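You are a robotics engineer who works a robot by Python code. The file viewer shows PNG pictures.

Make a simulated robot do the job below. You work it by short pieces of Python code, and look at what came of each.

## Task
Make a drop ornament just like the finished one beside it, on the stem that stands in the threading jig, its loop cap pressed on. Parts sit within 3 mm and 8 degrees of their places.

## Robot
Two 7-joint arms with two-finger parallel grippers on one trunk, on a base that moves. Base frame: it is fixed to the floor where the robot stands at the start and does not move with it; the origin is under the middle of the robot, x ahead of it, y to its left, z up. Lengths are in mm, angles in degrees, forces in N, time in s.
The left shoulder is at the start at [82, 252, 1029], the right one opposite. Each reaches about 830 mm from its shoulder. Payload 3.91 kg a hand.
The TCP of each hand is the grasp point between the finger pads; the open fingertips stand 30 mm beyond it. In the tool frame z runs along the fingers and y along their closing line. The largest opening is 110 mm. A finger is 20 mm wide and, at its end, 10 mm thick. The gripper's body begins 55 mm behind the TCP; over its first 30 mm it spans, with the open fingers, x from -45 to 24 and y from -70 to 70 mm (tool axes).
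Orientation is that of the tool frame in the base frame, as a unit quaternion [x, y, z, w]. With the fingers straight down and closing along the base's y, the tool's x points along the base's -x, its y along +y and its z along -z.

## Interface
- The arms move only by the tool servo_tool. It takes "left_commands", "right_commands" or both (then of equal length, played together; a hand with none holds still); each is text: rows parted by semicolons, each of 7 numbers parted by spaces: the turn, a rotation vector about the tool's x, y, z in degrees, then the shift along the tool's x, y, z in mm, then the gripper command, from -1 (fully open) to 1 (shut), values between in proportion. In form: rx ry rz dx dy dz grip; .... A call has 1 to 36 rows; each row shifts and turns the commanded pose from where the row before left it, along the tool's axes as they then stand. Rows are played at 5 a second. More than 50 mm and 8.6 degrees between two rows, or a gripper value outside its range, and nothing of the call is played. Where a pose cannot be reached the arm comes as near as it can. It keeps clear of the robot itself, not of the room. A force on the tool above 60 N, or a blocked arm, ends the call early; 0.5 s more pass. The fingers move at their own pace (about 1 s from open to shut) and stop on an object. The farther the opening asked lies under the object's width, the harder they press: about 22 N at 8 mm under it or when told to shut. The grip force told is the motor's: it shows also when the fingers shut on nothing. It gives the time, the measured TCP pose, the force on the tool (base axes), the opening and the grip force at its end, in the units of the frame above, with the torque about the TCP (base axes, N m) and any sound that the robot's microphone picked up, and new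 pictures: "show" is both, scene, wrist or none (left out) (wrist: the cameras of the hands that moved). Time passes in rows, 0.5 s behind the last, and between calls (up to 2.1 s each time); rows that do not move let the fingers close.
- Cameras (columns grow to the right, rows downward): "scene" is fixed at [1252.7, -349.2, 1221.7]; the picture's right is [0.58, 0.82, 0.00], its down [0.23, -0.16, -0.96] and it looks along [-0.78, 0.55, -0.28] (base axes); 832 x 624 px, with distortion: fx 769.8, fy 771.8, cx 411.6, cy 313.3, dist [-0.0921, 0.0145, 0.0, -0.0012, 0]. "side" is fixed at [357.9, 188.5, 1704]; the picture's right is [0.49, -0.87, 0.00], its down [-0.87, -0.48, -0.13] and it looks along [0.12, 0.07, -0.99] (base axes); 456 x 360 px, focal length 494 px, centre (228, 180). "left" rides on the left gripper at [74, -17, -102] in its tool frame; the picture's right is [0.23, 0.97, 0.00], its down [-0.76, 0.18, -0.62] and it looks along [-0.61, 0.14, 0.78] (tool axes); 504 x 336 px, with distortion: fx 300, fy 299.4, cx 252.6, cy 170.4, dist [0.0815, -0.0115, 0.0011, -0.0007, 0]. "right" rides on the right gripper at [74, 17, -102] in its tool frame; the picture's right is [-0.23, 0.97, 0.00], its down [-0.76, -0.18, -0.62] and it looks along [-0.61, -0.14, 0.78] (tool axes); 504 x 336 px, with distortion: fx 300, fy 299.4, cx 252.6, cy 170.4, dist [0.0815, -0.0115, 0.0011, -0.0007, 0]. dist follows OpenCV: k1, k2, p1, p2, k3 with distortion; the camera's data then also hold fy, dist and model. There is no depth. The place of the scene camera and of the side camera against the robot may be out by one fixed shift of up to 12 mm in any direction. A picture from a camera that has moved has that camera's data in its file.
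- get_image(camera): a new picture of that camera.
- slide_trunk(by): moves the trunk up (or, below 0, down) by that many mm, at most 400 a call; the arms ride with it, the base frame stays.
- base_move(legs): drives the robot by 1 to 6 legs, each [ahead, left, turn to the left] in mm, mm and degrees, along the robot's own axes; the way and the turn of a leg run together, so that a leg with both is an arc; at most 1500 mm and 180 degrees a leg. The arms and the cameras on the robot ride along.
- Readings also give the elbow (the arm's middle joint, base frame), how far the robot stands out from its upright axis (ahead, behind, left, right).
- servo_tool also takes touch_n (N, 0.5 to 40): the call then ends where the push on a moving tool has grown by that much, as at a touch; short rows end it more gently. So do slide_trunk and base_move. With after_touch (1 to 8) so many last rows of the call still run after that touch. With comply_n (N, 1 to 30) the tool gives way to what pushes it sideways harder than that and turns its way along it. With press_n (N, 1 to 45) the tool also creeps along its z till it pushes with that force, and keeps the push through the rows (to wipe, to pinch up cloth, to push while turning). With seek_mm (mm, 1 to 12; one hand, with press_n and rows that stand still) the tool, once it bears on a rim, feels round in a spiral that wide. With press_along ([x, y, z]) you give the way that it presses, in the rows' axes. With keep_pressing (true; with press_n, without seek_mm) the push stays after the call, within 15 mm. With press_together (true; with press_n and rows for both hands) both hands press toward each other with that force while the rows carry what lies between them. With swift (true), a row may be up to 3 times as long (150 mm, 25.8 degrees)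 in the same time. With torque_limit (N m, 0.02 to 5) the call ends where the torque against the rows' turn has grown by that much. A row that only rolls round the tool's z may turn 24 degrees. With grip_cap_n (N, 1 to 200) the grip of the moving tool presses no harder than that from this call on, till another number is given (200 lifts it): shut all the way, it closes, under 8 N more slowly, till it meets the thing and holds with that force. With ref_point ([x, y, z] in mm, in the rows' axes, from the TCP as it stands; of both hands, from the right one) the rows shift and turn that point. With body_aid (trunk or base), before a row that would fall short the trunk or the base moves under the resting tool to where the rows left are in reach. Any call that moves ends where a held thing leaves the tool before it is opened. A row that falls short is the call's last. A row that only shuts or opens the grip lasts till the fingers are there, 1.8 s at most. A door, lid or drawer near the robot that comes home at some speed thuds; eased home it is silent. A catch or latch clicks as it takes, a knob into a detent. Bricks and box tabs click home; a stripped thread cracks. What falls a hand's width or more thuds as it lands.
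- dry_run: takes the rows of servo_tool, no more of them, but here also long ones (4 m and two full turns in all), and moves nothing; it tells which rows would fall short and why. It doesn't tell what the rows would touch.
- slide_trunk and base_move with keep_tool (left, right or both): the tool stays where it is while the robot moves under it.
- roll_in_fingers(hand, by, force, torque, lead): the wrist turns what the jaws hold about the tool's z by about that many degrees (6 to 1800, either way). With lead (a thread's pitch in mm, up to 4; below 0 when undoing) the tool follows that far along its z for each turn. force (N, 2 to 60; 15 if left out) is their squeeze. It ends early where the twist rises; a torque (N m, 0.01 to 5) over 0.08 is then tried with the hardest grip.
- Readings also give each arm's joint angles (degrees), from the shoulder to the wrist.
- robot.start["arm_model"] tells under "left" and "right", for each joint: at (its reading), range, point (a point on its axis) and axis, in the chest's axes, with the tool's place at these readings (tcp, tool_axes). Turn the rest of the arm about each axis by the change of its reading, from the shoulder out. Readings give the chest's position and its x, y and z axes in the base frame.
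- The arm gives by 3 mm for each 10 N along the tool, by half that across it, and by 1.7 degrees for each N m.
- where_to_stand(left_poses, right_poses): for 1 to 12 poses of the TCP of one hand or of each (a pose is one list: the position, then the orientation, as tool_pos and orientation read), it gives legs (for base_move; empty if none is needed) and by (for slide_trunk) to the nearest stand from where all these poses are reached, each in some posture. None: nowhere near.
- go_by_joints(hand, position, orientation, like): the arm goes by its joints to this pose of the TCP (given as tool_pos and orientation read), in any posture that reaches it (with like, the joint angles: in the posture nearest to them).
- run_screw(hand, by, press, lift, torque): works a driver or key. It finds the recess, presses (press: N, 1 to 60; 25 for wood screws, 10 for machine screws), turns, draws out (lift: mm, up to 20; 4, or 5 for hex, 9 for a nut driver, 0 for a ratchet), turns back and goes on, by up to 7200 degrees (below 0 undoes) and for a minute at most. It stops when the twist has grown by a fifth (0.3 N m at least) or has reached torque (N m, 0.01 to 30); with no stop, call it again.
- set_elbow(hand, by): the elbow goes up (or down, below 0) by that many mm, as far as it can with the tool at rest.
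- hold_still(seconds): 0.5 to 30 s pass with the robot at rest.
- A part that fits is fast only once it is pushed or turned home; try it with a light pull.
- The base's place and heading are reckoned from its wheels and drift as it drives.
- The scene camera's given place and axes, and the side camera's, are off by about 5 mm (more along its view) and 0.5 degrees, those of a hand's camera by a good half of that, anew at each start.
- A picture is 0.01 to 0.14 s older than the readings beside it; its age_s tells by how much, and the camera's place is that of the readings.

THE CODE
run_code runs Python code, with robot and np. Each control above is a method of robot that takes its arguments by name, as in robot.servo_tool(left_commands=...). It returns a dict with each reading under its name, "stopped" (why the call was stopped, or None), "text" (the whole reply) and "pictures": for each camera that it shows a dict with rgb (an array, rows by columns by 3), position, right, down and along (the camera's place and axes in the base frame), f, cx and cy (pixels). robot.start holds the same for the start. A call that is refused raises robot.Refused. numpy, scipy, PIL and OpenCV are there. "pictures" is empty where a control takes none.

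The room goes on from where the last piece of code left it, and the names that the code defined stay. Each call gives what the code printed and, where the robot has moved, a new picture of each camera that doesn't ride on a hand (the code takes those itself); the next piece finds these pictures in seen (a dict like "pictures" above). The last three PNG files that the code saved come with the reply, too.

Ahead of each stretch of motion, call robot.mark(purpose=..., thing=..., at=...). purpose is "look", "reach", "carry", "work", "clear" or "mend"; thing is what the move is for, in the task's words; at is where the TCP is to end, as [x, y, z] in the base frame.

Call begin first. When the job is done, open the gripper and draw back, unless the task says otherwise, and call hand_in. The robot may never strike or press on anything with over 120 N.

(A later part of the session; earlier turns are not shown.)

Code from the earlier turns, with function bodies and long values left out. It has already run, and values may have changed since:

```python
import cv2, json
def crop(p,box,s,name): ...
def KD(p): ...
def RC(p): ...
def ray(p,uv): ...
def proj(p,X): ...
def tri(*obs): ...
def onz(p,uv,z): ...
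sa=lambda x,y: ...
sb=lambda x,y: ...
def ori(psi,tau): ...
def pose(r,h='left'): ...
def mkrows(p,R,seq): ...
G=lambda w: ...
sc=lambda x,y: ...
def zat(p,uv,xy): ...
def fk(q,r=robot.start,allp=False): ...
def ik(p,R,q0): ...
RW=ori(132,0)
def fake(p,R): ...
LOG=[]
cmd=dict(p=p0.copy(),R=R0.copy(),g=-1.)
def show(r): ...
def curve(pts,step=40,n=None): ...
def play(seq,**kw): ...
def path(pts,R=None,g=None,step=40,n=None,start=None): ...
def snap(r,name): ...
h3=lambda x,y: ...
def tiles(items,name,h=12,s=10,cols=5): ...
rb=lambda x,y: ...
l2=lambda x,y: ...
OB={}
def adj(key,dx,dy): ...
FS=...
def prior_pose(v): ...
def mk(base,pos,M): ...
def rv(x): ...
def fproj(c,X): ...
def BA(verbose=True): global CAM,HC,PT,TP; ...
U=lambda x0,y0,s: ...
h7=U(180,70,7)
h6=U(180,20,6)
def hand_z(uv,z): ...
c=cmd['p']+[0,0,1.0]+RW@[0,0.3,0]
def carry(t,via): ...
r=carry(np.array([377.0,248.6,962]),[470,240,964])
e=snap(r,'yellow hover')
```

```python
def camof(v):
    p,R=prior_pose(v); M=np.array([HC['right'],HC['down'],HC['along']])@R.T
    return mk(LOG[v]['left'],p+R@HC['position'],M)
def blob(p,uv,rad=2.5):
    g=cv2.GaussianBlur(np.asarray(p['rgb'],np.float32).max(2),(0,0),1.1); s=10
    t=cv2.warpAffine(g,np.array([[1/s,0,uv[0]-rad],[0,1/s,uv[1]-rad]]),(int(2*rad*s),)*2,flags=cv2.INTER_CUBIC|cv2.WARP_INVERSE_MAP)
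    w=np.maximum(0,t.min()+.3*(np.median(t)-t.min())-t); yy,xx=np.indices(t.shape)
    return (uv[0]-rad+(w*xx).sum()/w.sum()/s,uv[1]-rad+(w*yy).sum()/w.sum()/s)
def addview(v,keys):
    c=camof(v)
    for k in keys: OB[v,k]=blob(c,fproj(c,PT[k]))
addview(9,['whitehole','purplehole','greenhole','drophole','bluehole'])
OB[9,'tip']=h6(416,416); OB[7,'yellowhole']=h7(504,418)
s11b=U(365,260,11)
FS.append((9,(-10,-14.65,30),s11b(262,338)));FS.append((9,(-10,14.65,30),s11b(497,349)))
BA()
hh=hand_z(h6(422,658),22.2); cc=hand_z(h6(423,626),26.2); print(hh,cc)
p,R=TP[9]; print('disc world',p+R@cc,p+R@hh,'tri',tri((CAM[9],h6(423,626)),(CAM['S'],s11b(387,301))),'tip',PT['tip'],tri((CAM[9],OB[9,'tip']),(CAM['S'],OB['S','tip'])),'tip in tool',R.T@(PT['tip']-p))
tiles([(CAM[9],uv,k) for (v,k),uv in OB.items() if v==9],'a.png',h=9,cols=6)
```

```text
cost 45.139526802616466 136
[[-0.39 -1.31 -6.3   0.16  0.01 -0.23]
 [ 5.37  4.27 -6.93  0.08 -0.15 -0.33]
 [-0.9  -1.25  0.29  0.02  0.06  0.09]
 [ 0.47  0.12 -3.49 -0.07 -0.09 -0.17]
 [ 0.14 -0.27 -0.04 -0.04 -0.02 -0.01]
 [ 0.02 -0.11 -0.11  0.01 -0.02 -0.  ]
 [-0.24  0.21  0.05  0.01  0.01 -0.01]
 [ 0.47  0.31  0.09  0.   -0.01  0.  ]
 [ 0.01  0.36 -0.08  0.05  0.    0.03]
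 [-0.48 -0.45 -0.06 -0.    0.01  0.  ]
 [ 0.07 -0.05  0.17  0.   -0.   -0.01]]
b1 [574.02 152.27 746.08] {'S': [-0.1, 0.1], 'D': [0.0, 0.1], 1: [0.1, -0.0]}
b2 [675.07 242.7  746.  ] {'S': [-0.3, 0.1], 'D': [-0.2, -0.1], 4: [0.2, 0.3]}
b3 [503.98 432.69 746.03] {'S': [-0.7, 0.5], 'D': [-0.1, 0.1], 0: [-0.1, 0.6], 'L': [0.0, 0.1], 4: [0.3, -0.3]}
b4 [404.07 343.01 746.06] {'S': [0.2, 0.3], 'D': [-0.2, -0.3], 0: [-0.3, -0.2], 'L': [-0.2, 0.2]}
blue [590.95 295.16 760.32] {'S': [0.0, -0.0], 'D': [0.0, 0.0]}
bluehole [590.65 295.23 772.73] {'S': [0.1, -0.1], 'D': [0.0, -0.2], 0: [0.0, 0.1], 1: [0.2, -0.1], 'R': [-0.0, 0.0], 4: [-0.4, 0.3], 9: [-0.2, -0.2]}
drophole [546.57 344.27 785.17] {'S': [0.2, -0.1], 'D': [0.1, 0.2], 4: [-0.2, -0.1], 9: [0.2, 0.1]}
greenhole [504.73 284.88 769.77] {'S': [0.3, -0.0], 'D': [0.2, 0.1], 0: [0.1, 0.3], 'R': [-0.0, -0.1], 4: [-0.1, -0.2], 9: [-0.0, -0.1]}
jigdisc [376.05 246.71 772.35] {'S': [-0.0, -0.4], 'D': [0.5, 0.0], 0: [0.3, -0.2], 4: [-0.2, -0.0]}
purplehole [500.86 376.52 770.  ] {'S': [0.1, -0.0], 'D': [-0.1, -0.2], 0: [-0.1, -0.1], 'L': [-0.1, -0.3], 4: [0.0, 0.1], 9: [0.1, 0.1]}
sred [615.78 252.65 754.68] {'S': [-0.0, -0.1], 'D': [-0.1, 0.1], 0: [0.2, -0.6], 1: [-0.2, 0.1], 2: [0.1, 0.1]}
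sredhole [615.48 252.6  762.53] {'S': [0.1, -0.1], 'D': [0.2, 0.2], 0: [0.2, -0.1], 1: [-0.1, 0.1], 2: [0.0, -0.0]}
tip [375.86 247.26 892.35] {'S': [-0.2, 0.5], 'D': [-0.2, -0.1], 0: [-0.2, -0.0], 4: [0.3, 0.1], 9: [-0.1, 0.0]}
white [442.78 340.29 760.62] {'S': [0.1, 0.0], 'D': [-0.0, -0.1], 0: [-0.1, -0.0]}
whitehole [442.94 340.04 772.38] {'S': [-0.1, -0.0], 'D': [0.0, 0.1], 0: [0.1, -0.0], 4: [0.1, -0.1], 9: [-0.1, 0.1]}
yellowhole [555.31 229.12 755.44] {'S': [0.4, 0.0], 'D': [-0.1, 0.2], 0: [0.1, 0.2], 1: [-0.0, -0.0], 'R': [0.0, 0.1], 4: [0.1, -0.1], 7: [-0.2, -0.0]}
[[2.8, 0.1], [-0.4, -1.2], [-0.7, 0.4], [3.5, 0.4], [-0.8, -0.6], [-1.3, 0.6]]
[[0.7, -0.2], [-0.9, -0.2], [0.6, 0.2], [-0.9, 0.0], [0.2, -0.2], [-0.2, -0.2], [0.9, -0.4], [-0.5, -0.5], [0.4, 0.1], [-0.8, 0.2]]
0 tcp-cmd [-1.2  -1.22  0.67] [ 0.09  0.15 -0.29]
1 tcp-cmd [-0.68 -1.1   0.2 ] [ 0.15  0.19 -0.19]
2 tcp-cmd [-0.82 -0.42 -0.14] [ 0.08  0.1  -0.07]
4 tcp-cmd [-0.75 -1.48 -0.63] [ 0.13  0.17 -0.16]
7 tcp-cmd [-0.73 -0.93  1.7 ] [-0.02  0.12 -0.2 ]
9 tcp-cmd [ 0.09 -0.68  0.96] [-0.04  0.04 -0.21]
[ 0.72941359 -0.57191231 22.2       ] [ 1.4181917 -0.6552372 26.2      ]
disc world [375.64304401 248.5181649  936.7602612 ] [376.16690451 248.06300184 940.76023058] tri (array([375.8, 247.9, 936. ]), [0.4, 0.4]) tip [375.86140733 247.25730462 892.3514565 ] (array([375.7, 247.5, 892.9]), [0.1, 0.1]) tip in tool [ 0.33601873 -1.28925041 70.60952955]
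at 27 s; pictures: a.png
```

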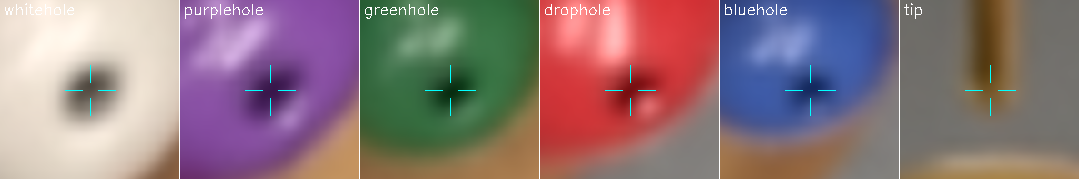

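```python
robot.mark(purpose='carry',thing='yellow disc bead',at=[376,247.2,844])
t=cmd['p']+RW@[0.2,-0.87,0]+[0,0,-33]
seq=path([t],step=12); r=play(seq+[seq[-1]])
e=snap(r,'yellow near'); v=len(LOG)-1
addview(v,['whitehole','purplehole','greenhole','drophole','bluehole']); BA(False)
def stemx(v,rows):
    # sub-pixel middle of the stem's shaft, less the place the fit predicts
    im=np.asarray(LOG[v]['left']['rgb'],float); L=fproj(CAM[v],np.array([PT['jigdisc']+(PT['tip']-PT['jigdisc'])*u for u in np.linspace(0,1,30)])); o=[]
    for y in rows:
        x=np.interp(y,L[:,1],L[:,0]); xs=np.arange(int(x)-6,int(x)+8); b=im[y,xs,2]; w=np.maximum(0,(b[:2].mean()+b[-2:].mean())/2-b); w[w<.15*w.max()]=0; o.append((w*xs).sum()/w.sum()-x)
    return np.round(o,2)
p,R=TP[v]; print('tcp-cmd',p-cmd['p'],'tip in tool',R.T@(PT['tip']-p)); print(stemx(v,range(72,92,3)),stemx(9,range(65,85,3)),stemx(4,range(75,100,3)))
crop(e['left'],(180,20,330,170),6,'a.png'); crop(e['scene'],(365,270,435,350),11,'b.png')
```

```text
t 27.9 stop None pos [376.6 249.1 929.6] cmd [376.2 248.2 929. ] rot err [ 0.15  0.06 -0.16] F [-0.3, -0.1, -0.9] T [0.01, -0.01, -0.04] w 29.3 gf 14.5 q [-15.1, 121.1, 63.1, 133.6, 110.8, -83.2, 20.4] base [-2.8, -1.2, -0.2] chest [66.2, 0.3, 1040.2]
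10 yellow near cam in tool [  71.75  -17.37 -101.73] rot [-0.03  0.14 -0.19]
tcp-cmd [ 0.6659302  -0.08962666  0.30040093] tip in tool [-0.05362572 -1.14891373 36.86519713]
[0.29 0.16 0.07 0.1  0.12 0.12 0.13] [-0.09 -0.14 -0.19 -0.15 -0.09 -0.13 -0.21] [-0.43 -0.37 -0.23 -0.16 -0.48 -0.43 -0.47 -0.65 -0.71]
at 28 s; pictures: scene, side, a.png, b.png
```

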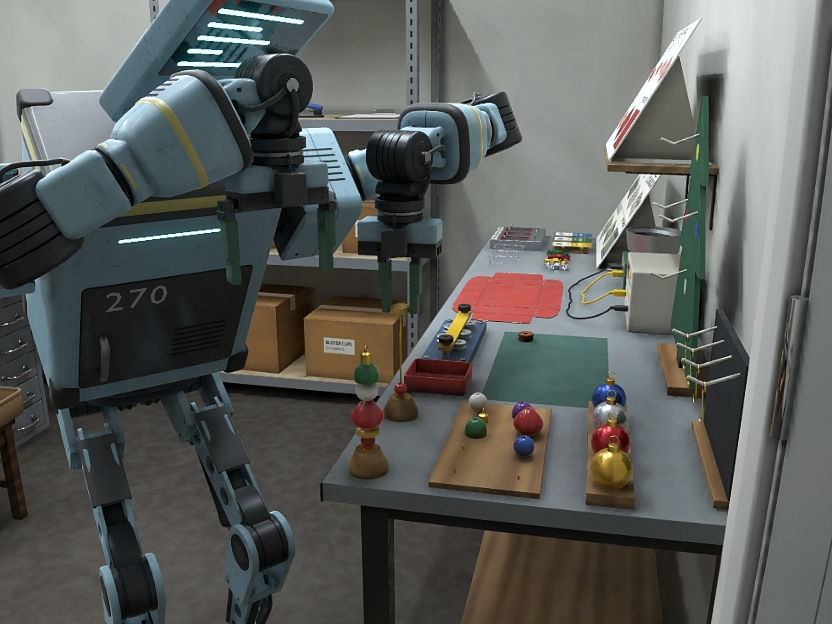

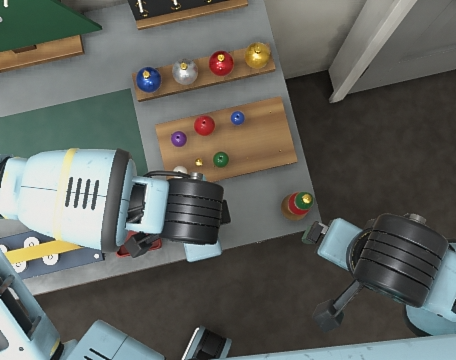

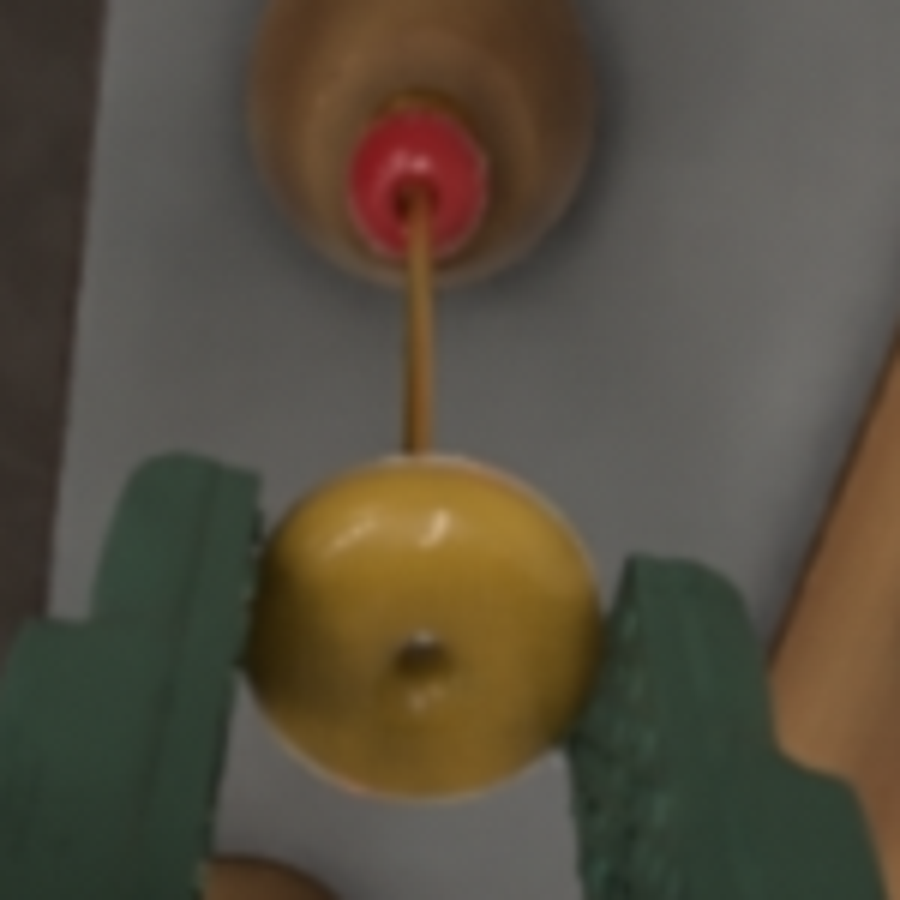

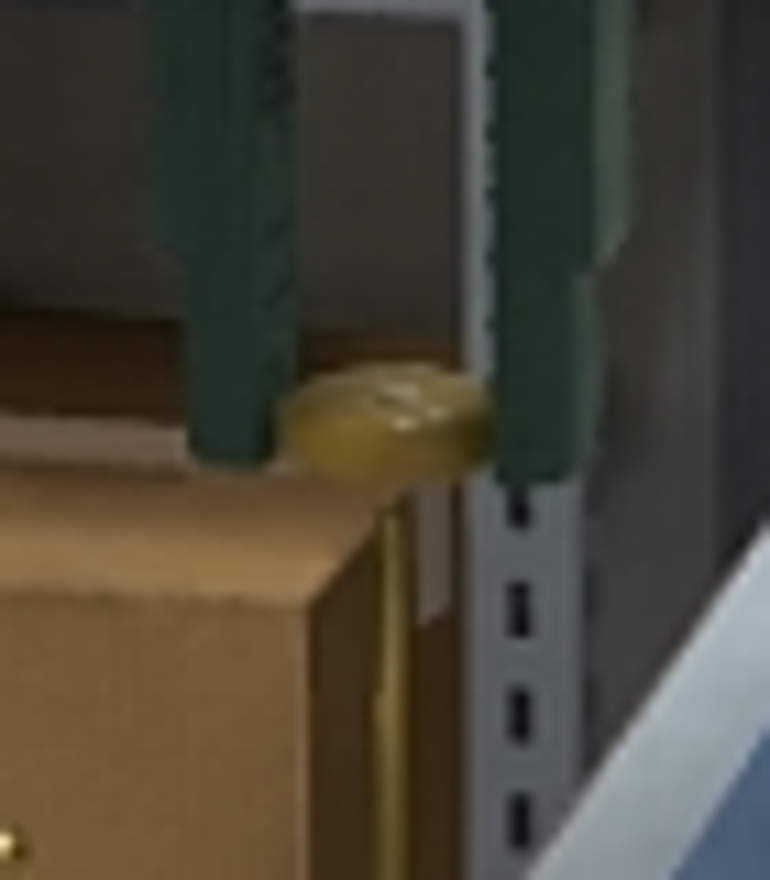

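```python
robot.mark(purpose='carry',thing='yellow disc bead',at=[376,247.2,843.5])
c=cmd['p'].copy(); d=RW@[-0.15,-0.6,0]; g=cmd['g']
zs=[1,2.5,4,6,8,10,13,17]+list(np.linspace(22,86,14))
seq=[(c+d+[0,-0.35*max(0,z-12)/75,-z],RW,g) for z in zs]
r=play(seq,touch_n=3)
e=snap(r,'yellow down'); crop(e['left'],(160,40,350,240),4,'a.png'); crop(e['scene'],(360,295,445,425),7,'b.png')
```

```text
t 32.7 stop None pos [374.9 246.3 842.3] cmd [375.9 247.3 843. ] rot err [ 0.15  0.06 -0.16] F [-0.3, 0.1, 1.0] T [-0.01, -0.01, -0.04] w 29.3 gf 14.7 q [-25.0, 121.9, 56.0, 136.8, 95.9, -73.9, 24.9] base [-2.8, -1.2, -0.2] chest [66.2, 0.3, 1039.8]
11 yellow down cam in tool [  75.06  -17.76 -102.02] rot [ 0.01  0.05 -0.14]
at 33 s; pictures: scene, side, a.png, b.png
```

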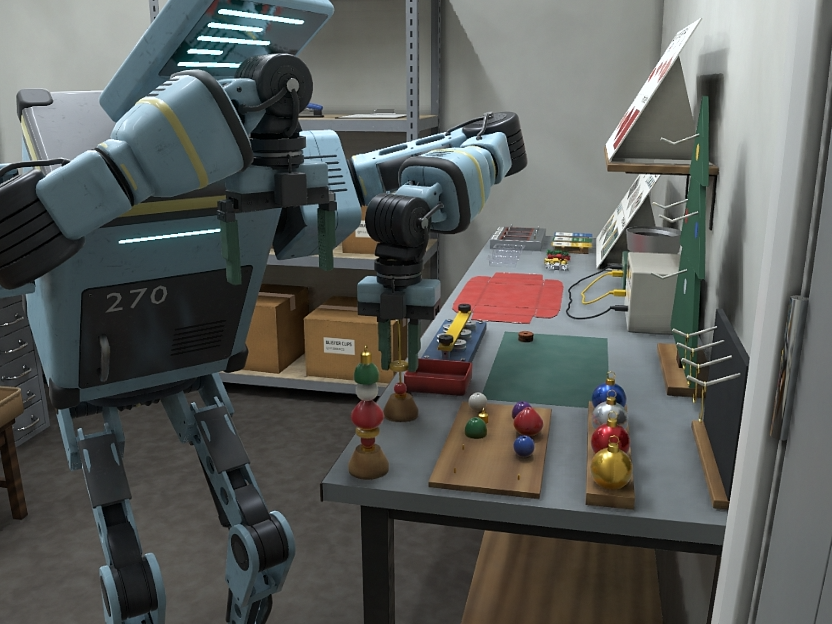

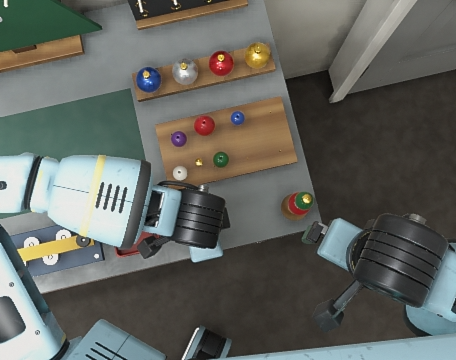

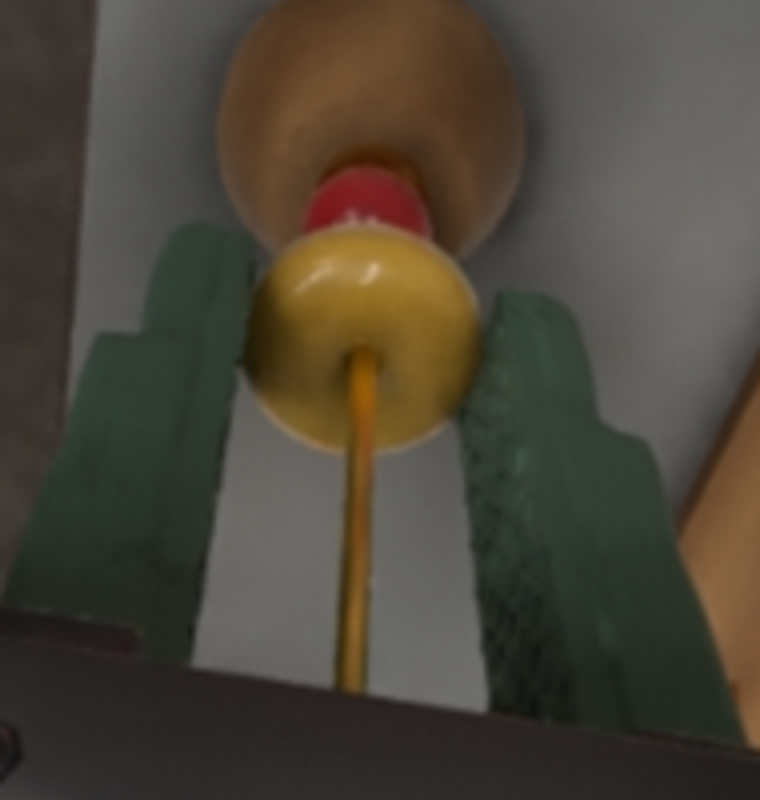

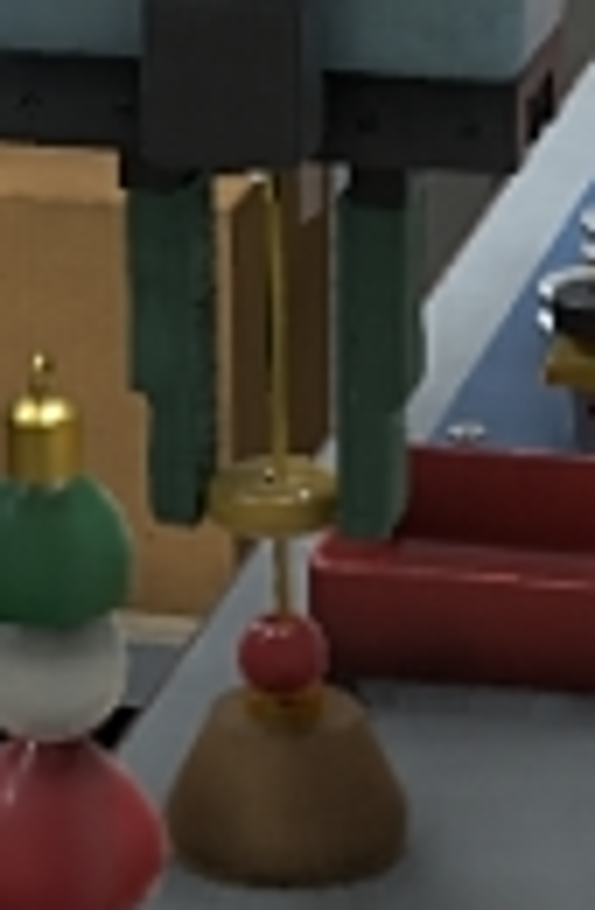

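```python
print('silver',tri((CAM[0],h3(1172,466)),(CAM['D'],(185,71.5))),'redb',tri((CAM[0],h3(1090,597)),(CAM['D'],(221,63.5))),'bluetop',tri((CAM[0],h3(1355,351)),(CAM['S'],(610,371))))
robot.mark(purpose='clear',thing='yellow disc bead',at=[378,247,935])
c=cmd['p']+RW@[0,1.2,0]
seq=[(c,RW,cmd['g']),(c,RW,G(34)),(c,RW,G(42)),(c+[0,0,3],RW,G(58))]
t=np.array([546.57,344.27,781])+[0.5,0.7,0]
seq2=path([c+[0,0,115],[460,295,945],t+[0,0,110],t+[0,0,48]],g=G(58),step=42,start=c+[0,0,3])
r=play(seq+seq2[:2])
robot.mark(purpose='reach',thing='red drop bead',at=[546.6,344.3,781])
r=play(path([c+[0,0,115],[460,295,945],t+[0,0,110],t+[0,0,30]],g=G(58),step=42))
e=snap(r,'over drop'); crop(e['left'],(0,0,504,260),3,'a.png'); crop(e['scene'],(360,295,445,425),7,'b.png')
v=len(LOG)-1;c_=camof(v); uv=fproj(c_,PT['drophole']); print(uv,blob(c_,uv,5))
```

```text
silver (array([619.7, 427.2, 774.6]), [1.2, 1.2]) redb (array([668. , 374.3, 774. ]), [1.7, 1.7]) bluetop (array([571.4, 482.6, 816.4]), [1.0, 1.0])
t 34.8 stop None pos [375.9 247.5 867.8] cmd [376.8 248.1 868.5] rot err [-0.1   0.05  0.1 ] F [0.8, -0.3, 0.1] T [0.03, -0.01, 0.01] w 58.2 gf 0.0 q [-21.4, 121.3, 57.5, 136.3, 100.6, -76.3, 23.5] base [-2.8, -1.2, -0.2] chest [66.2, 0.3, 1039.8]
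t 37.8 stop None pos [548.  344.4 810.7] cmd [547.1 345.  811. ] rot err [0.05 0.1  0.1 ] F [0.1, -0.4, -0.4] T [-0.01, -0.01, -0.01] w 58.2 gf 0.2 q [-36.0, 127.5, 56.9, 95.5, 100.8, -72.3, -10.0] base [-2.8, -1.2, -0.2] chest [66.0, 0.3, 1040.4]
12 over drop cam in tool [  72.13  -17.96 -101.65] rot [-0.07  0.    0.02]
[249.55760458 124.30135162] (np.float64(251.05272481896702), np.float64(124.67851245597573))
at 38 s; pictures: scene, side, a.png, b.png
```

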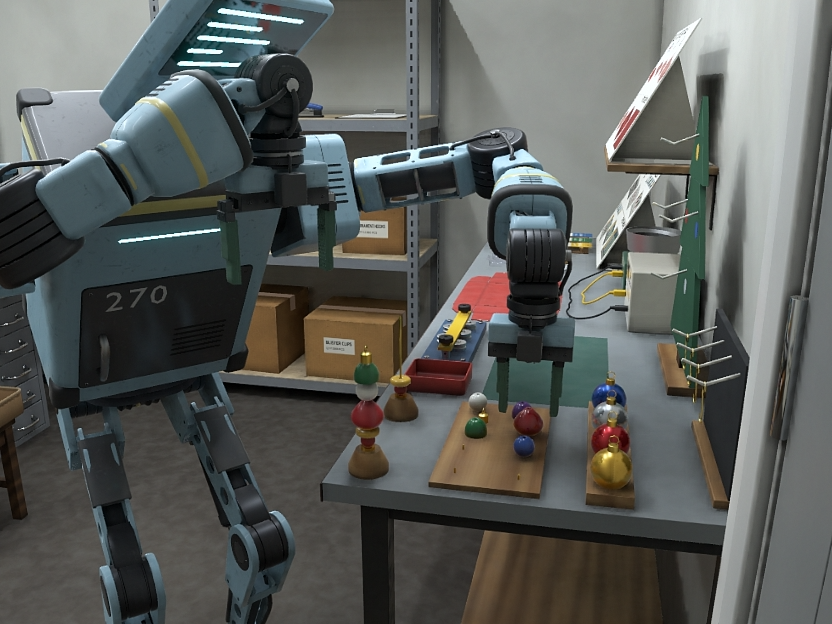

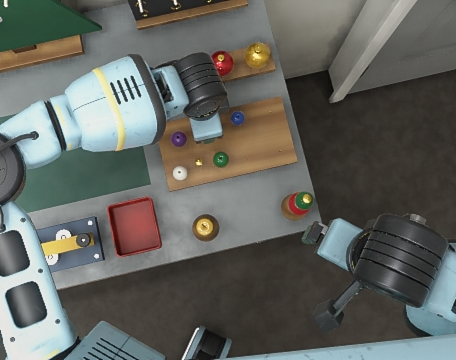

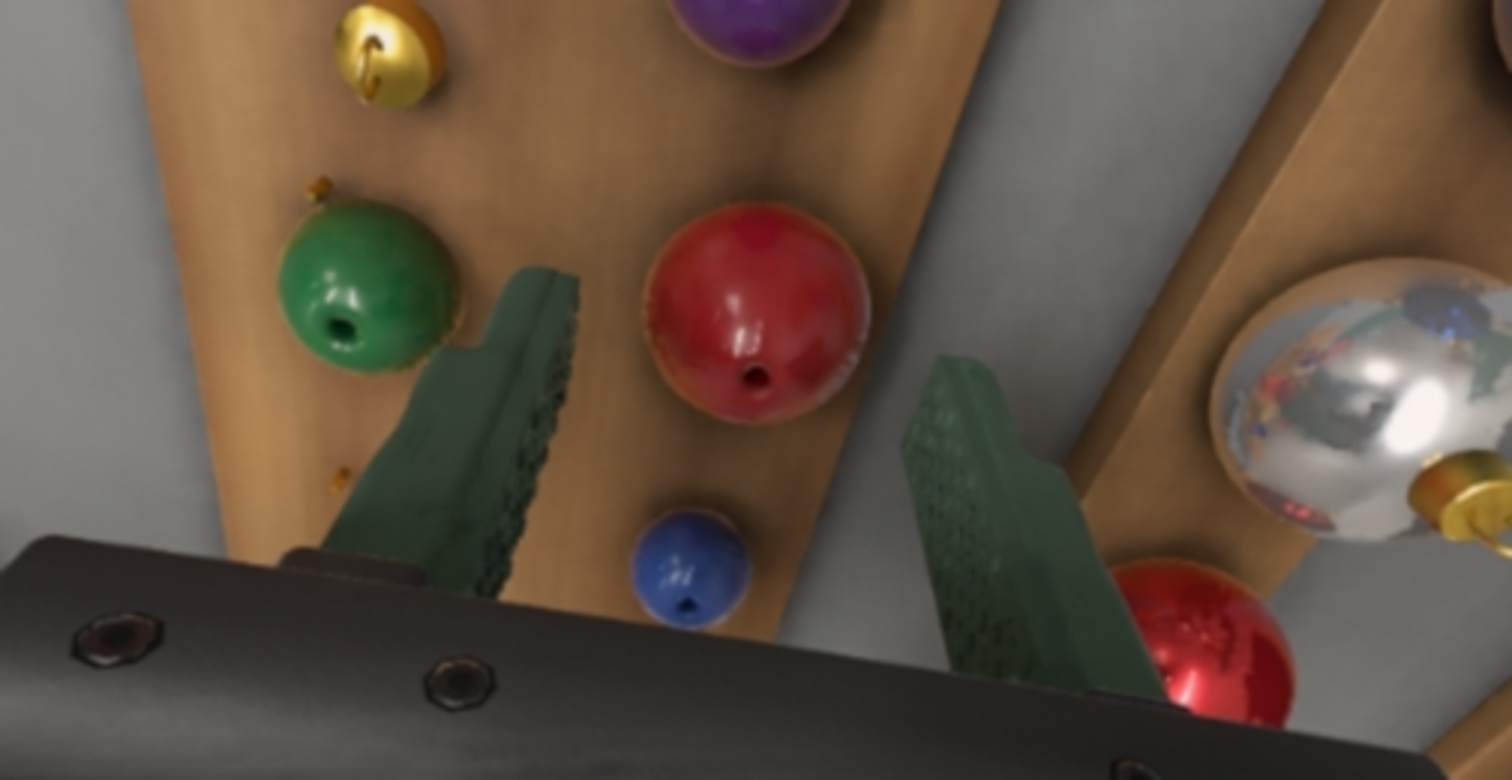

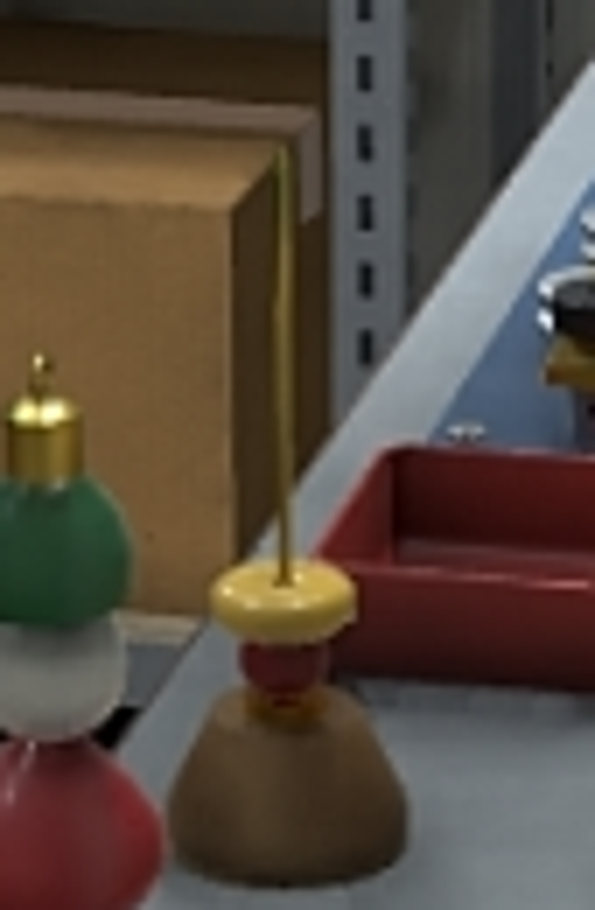

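```python
v=12; OB[v,'drophole']=blob(c_,fproj(c_,PT['drophole'])+[1.5,.3],4);OB[v,'greenhole']=blob(c_,h3(341,329),4);OB[v,'bluehole']=blob(c_,h3(687,605),3)
BA(False); p,R=TP[v]; h=R.T@(PT['drophole']-p); print(h,p-cmd['p'],PT['drophole'])
robot.mark(purpose='reach',thing='red drop bead',at=[546.6,344.3,783])
t=cmd['p']+RW@[h[0],h[1]+0.4,0]+[0,0,-28]
r=play(path([t],step=12))
e=snap(r,'at drop'); crop(e['left'],(170,70,340,200),6,'a.png'); crop(e['scene'],(490,385,570,450),10,'b.png')
uv=blob(e['left'],fproj(HC,[0,-.4,-2.2]),6); print(uv,hand_z(uv,-2.2))
```

```text
[ 1.57356959 -0.18024924 25.25145944] [ 0.82523613 -1.65620462 -0.53071348] [546.63897831 344.36953064 785.22147366]
t 39.0 stop None pos [545.8 345.8 781.3] cmd [546.2 346.3 783. ] rot err [0.05 0.1  0.1 ] F [0.0, 0.5, -0.1] T [0.0, 0.03, 0.0] w 58.2 gf 0.0 q [-38.7, 127.8, 55.5, 95.2, 99.2, -68.8, -9.9] base [-2.8, -1.2, -0.2] chest [66.1, 0.3, 1040.4]
13 at drop cam in tool [  72.95  -17.37 -102.85] rot [-0.01  0.05 -0.02]
(np.float64(248.39112267003583), np.float64(164.0942838717966)) [-2.2960264  -0.45867291 -2.2       ]
at 39 s; pictures: scene, side, a.png, b.png
```

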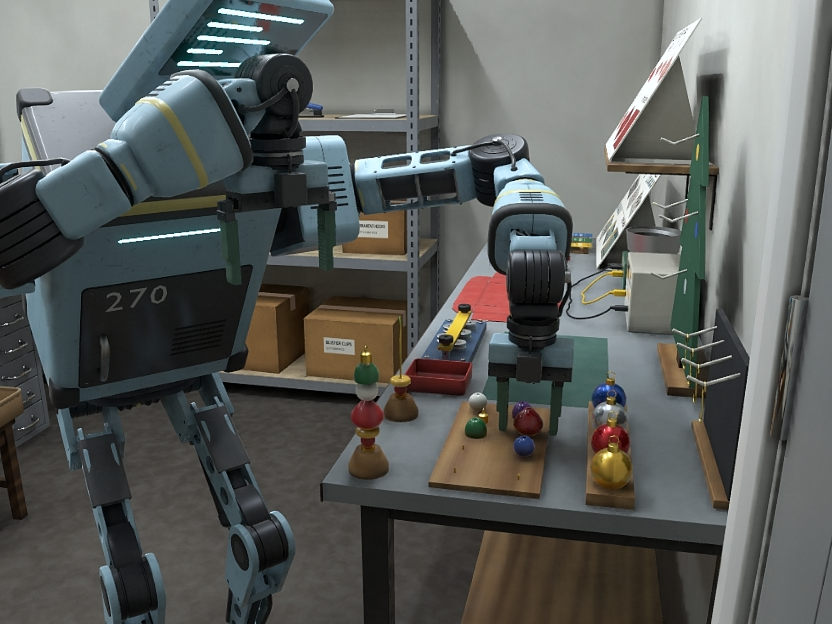

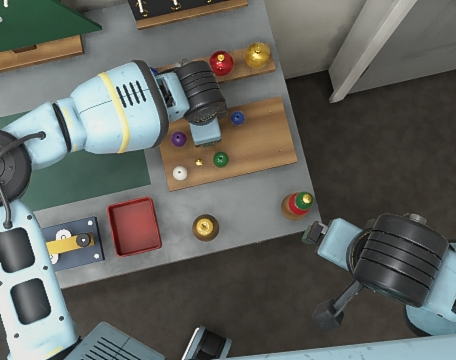

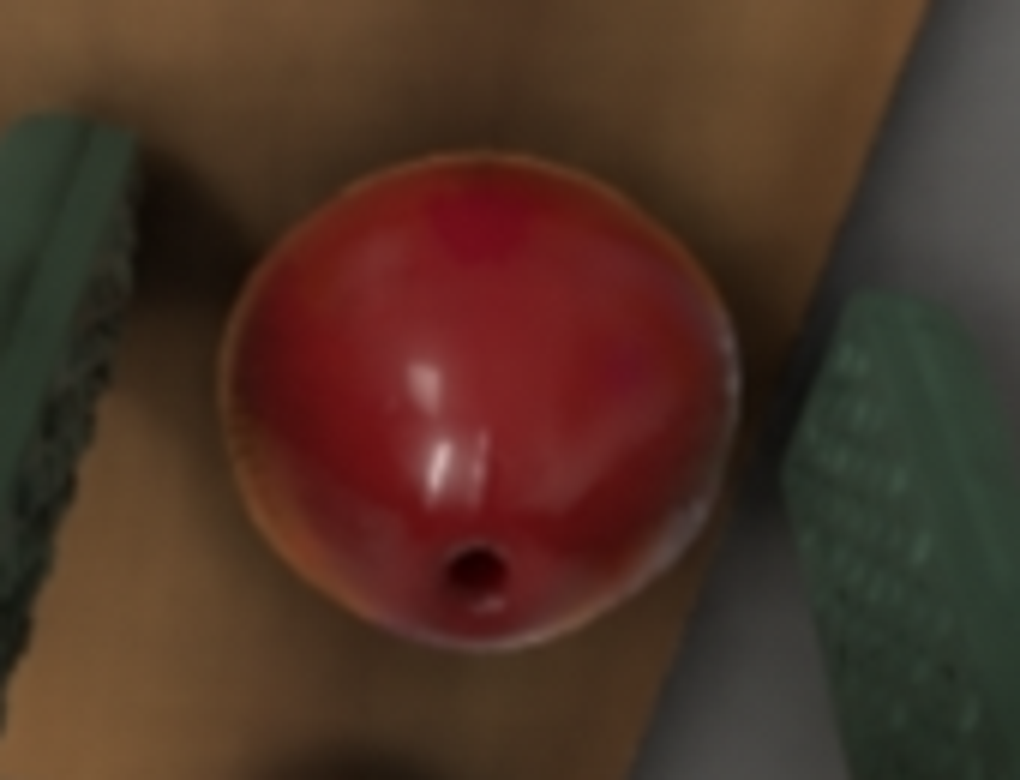

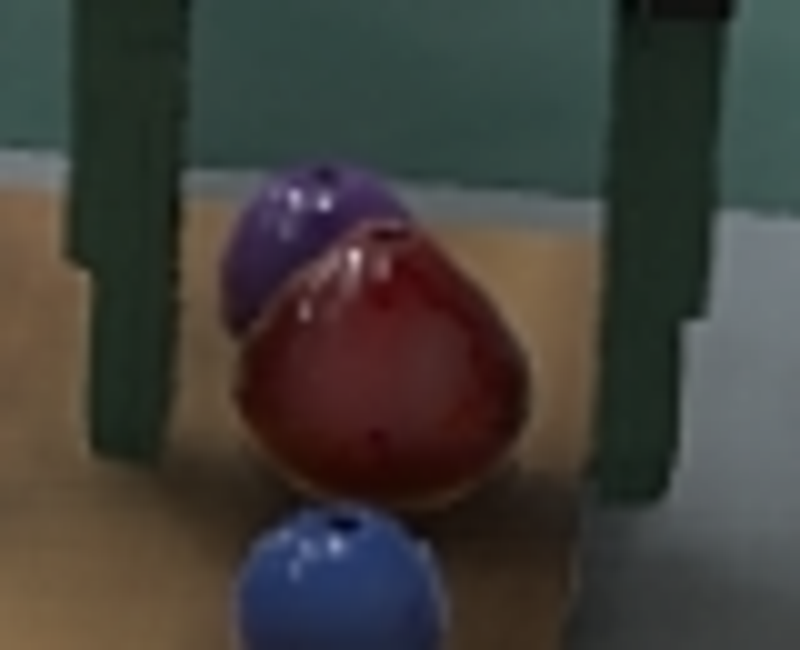

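```python
OB[13,'drophole']=uv
s10=U(490,385,10); FS.append((13,(-10,-29.1,30),s10(160,467)));FS.append((13,(-10,29.1,30),s10(590,503)))
robot.mark(purpose='reach',thing='red drop bead',at=[546.6,344.3,783])
r=play([(cmd['p'],RW,G(w)) for w in (50,44,38,30,30,30)]); print([l for l in r['text'].split('\n') if 'mean' in l])
e=snap(r,'grip drop'); crop(e['left'],(170,70,340,200),6,'a.png'); crop(e['scene'],(490,385,570,450),10,'b.png')
BA(False); p,R=TP[13]; h=R.T@(PT['drophole']-p); print(h,p-cmd['p'])
uv2=blob(e['left'],uv,6); print(uv2,hand_z(uv2,h[2]))
```

```text
t 41.0 stop None pos [547.2 345.7 780.7] cmd [546.2 346.3 783. ] rot err [0.05 0.1  0.1 ] F [0.3, 0.4, -0.4] T [0.04, -0.01, -0.01] w 41.1 gf 15.2 q [-38.7, 127.9, 55.5, 95.0, 99.2, -68.7, -9.9] base [-2.8, -1.2, -0.2] chest [66.1, 0.3, 1040.4]
['left_mean force: [0.14, 0.18, -0.01]', 'right_mean force: [0.01, 0.09, -0.07]']
14 grip drop cam in tool [  74.61  -18.16 -103.05] rot [ 0.03  0.12 -0.06]
[-1.09241249 -0.64057242 -3.77597952] [ 0.07972194 -0.69413168 -1.35980905]
(np.float64(248.46612628746936), np.float64(163.02846212558188)) [-0.54265249 -0.76202651 -3.77597952]
at 41 s; pictures: scene, side, a.png, b.png
```

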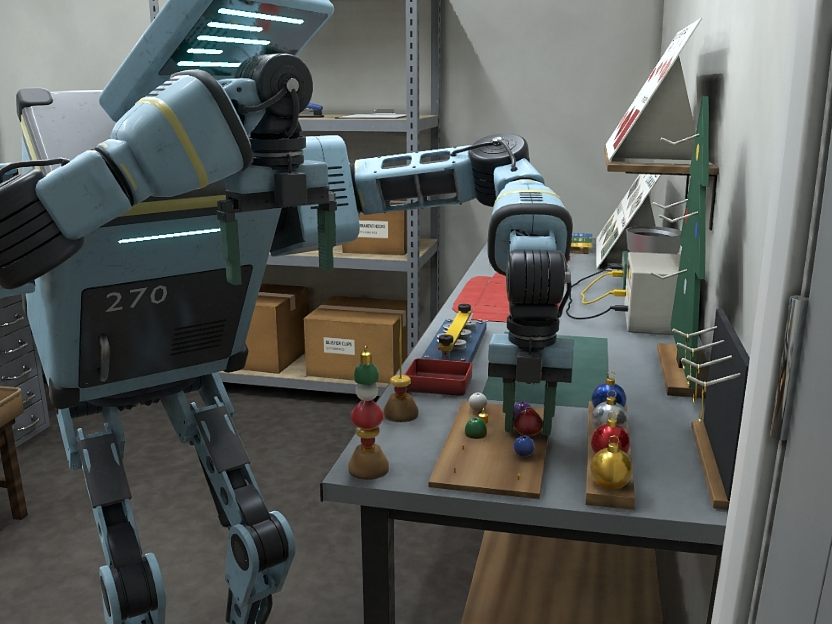

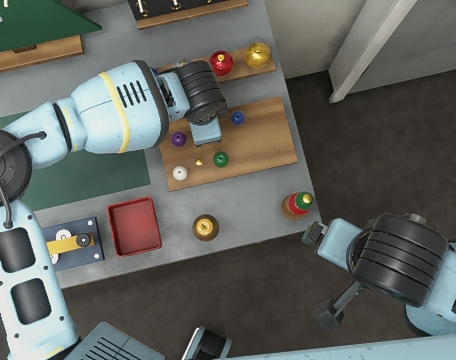

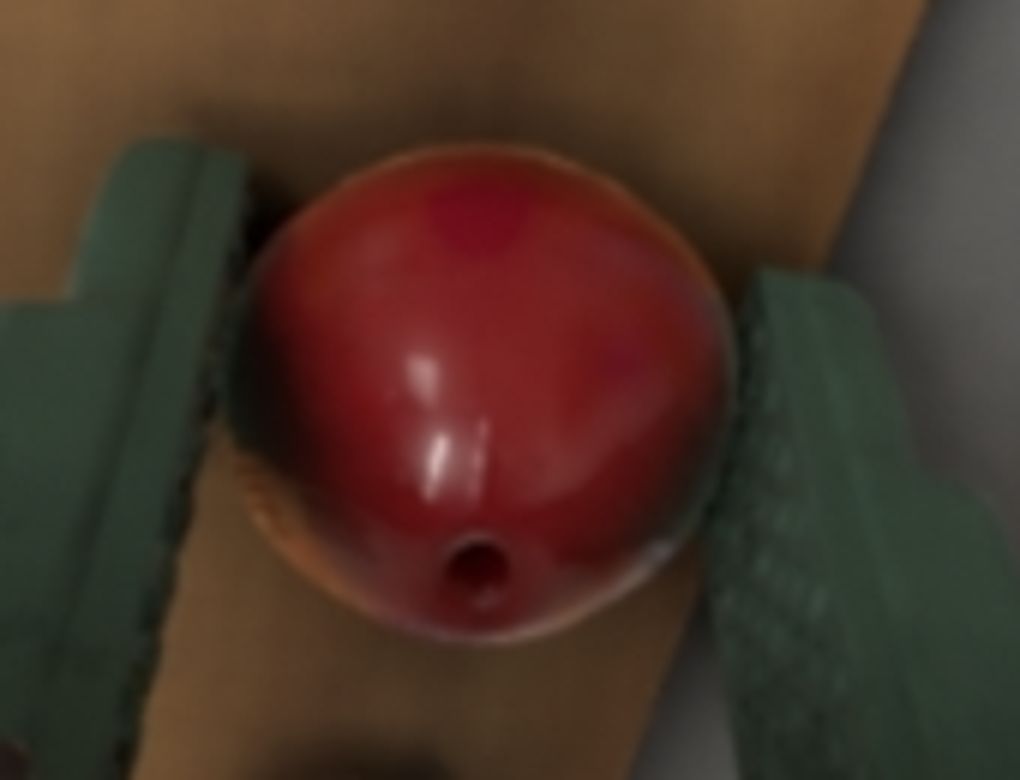

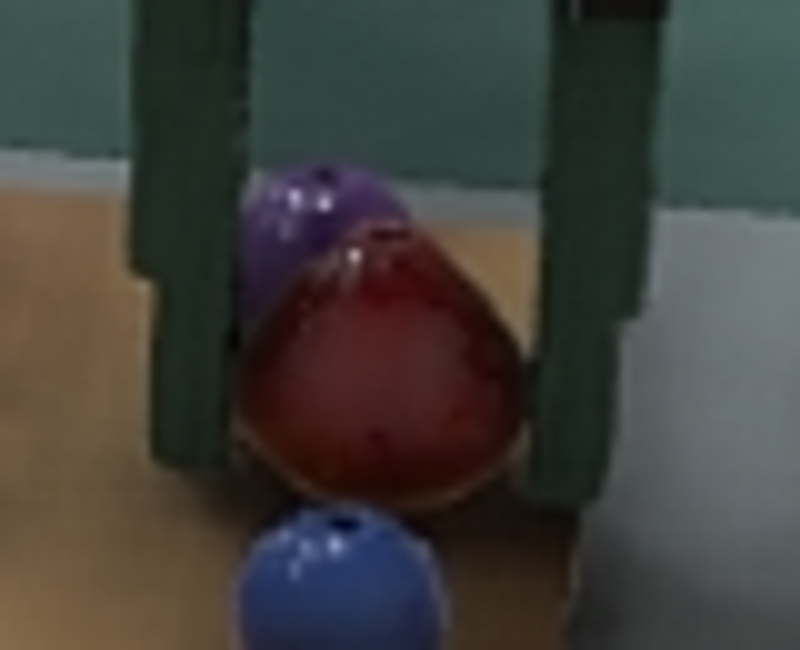

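```python
robot.mark(purpose='carry',thing='red drop bead',at=[376,247.5,964])
r=carry(np.array([375.8,248.4,965]),[455,292,967])
e=snap(r,'drop hover'); v=len(LOG)-1; crop(e['left'],(180,20,330,190),6,'a.png'); crop(e['scene'],(365,255,435,335),11,'b.png')
uv3=blob(e['left'],uv2,6); print(uv3,hand_z(uv3,h[2]))
```

```text
t 44.4 stop None pos [376.9 249.6 964.7] cmd [375.8 248.4 965. ] rot err [0.05 0.1  0.1 ] F [-0.4, 0.1, -0.6] T [-0.01, 0.02, -0.03] w 41.1 gf 14.5 q [-11.8, 121.3, 66.0, 131.1, 116.1, -87.3, 19.1] base [-2.8, -1.2, -0.2] chest [66.0, 0.3, 1040.6]
15 drop hover cam in tool [  73.83  -18.05 -102.65] rot [-0.1   0.05 -0.07]
(np.float64(248.43432534471413), np.float64(162.88197824617205)) [-0.46959866 -0.79223041 -3.77597952]
at 44 s; pictures: scene, side, a.png, b.png
```

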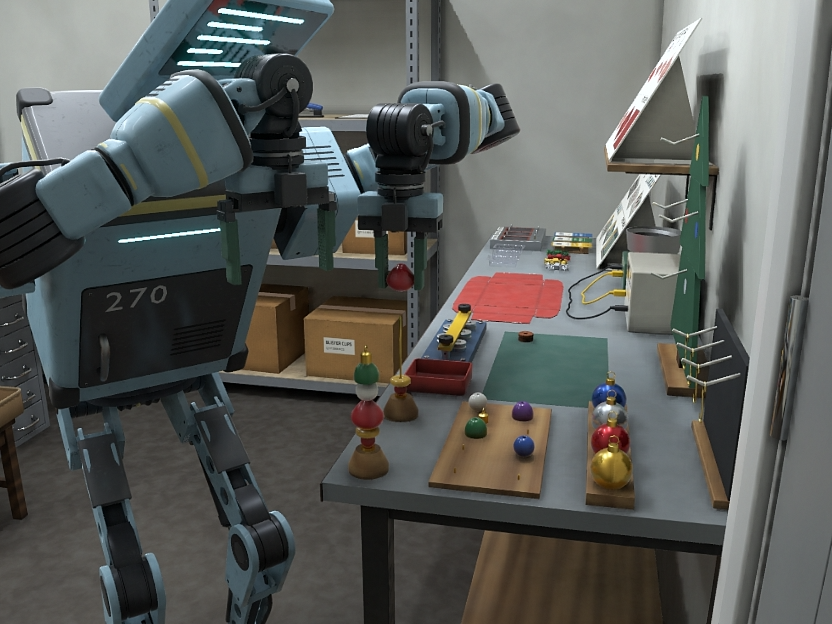

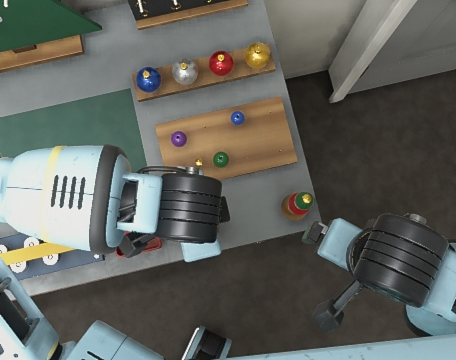

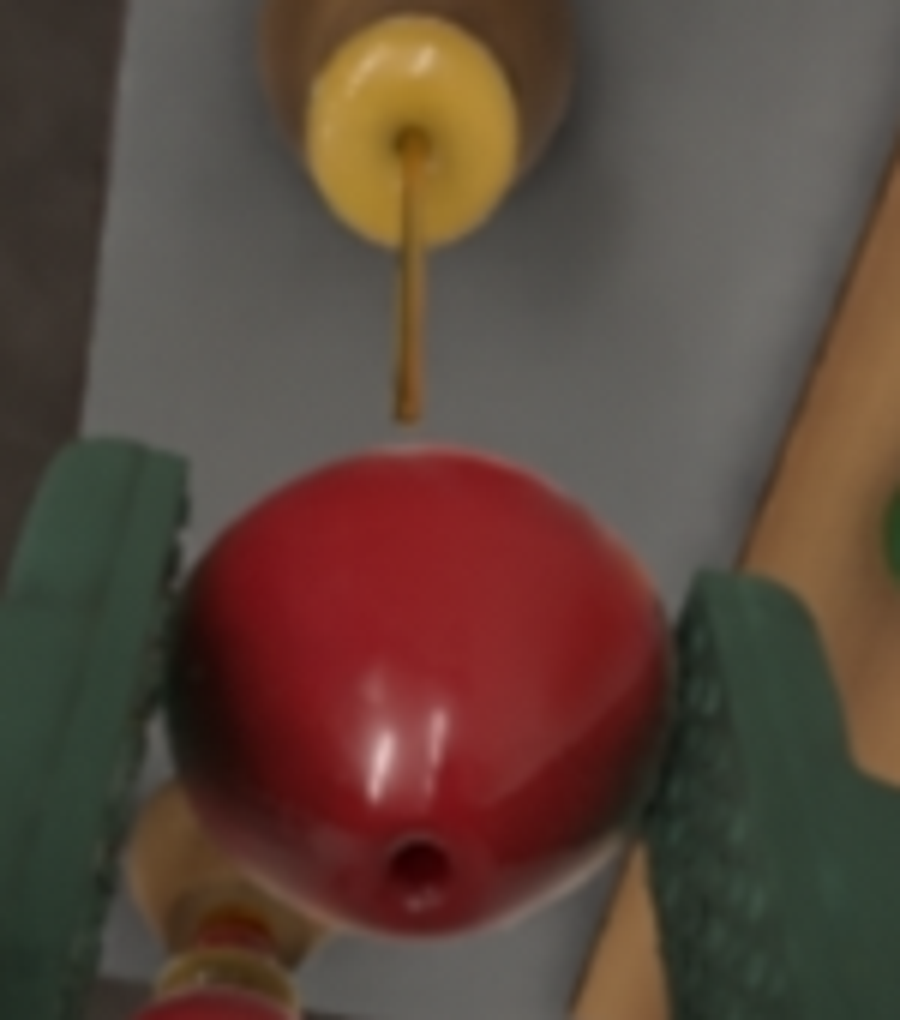

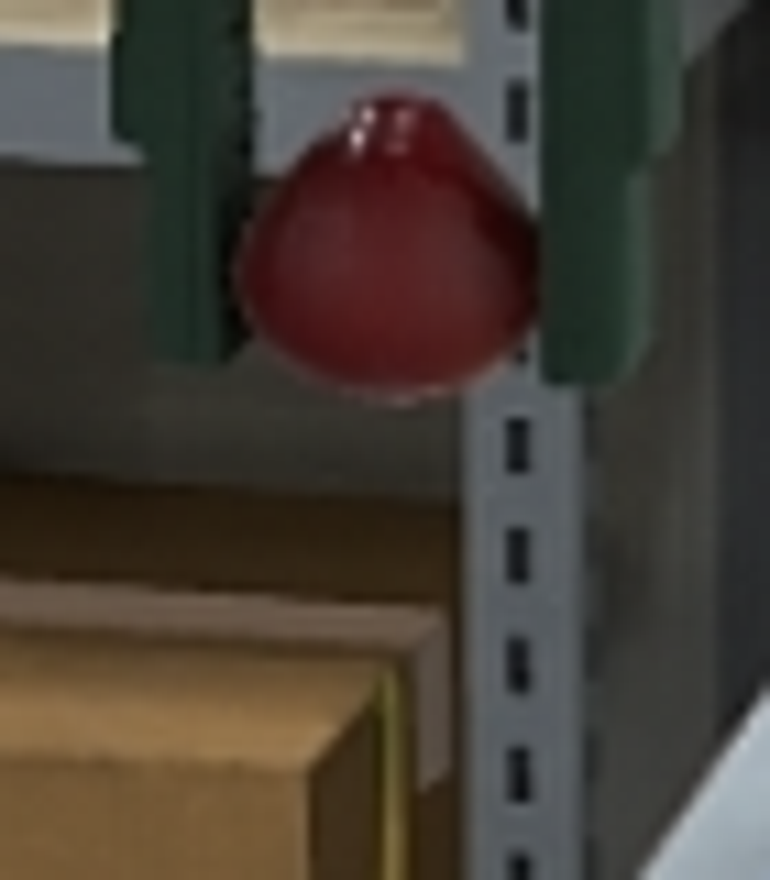

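```python
addview(15,['whitehole','purplehole','greenhole','bluehole']); s11c=U(365,255,11)
FS.append((15,(-10,-20.55,30),s11c(222,368)));FS.append((15,(-10,20.55,30),s11c(543,385)))
BA(False); p,R=TP[15]; tt=R.T@(PT['tip']-p); t2=hand_z(h6(408,409),tt[2]); print('tip in tool',tt,'direct',t2,'tcp-cmd',p-cmd['p'],stemx(15,range(62,84,3)))
B=np.array([-0.5,-0.55])
d=t2[:2]-B; print(d)
robot.mark(purpose='carry',thing='red drop bead',at=[376,247.5,843.5])
t=cmd['p']+RW@[d[0],d[1],0]+[0,0,-(tt[2]-41.5)]
seq=path([t],step=12); r=play(seq+[seq[-1]])
e=snap(r,'drop near'); v=len(LOG)-1
addview(v,['whitehole','purplehole','greenhole','bluehole']); BA(False)
p,R=TP[v]; print('tcp-cmd',p-cmd['p'],'tip in tool',R.T@(PT['tip']-p)); print(stemx(v,range(76,92,3)))
crop(e['left'],(180,20,330,190),6,'a.png'); crop(e['scene'],(365,270,435,350),11,'b.png')
```

```text
tip in tool [-1.02682804 -1.80965676 73.0196125 ] direct [-0.10408409 -1.96984263 73.0196125 ] tcp-cmd [1.00770614 0.96732835 0.35253849] [-0.31 -0.16 -0.24 -0.24 -0.17 -0.13 -0.16 -0.26]
[ 0.39591591 -1.41984263]
t 45.7 stop None pos [374.2 246.6 933.3] cmd [374.5 247.7 933.5] rot err [0.05 0.1  0.1 ] F [0.9, -0.5, 0.0] T [0.0, -0.02, -0.01] w 41.1 gf 14.7 q [-14.3, 121.2, 63.2, 133.9, 111.6, -83.4, 21.0] base [-2.8, -1.2, -0.2] chest [66.0, 0.3, 1040.6]
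16 drop near cam in tool [  74.94  -17.04 -102.55] rot [ 0.01  0.08 -0.05]
tcp-cmd [-0.46475418 -0.68006738  0.13224798] tip in tool [-1.14848318  1.77560717 41.27114039]
[-0.12 -0.04 -0.04  0.02  0.06  0.02]
at 46 s; pictures: scene, side, a.png, b.png
```

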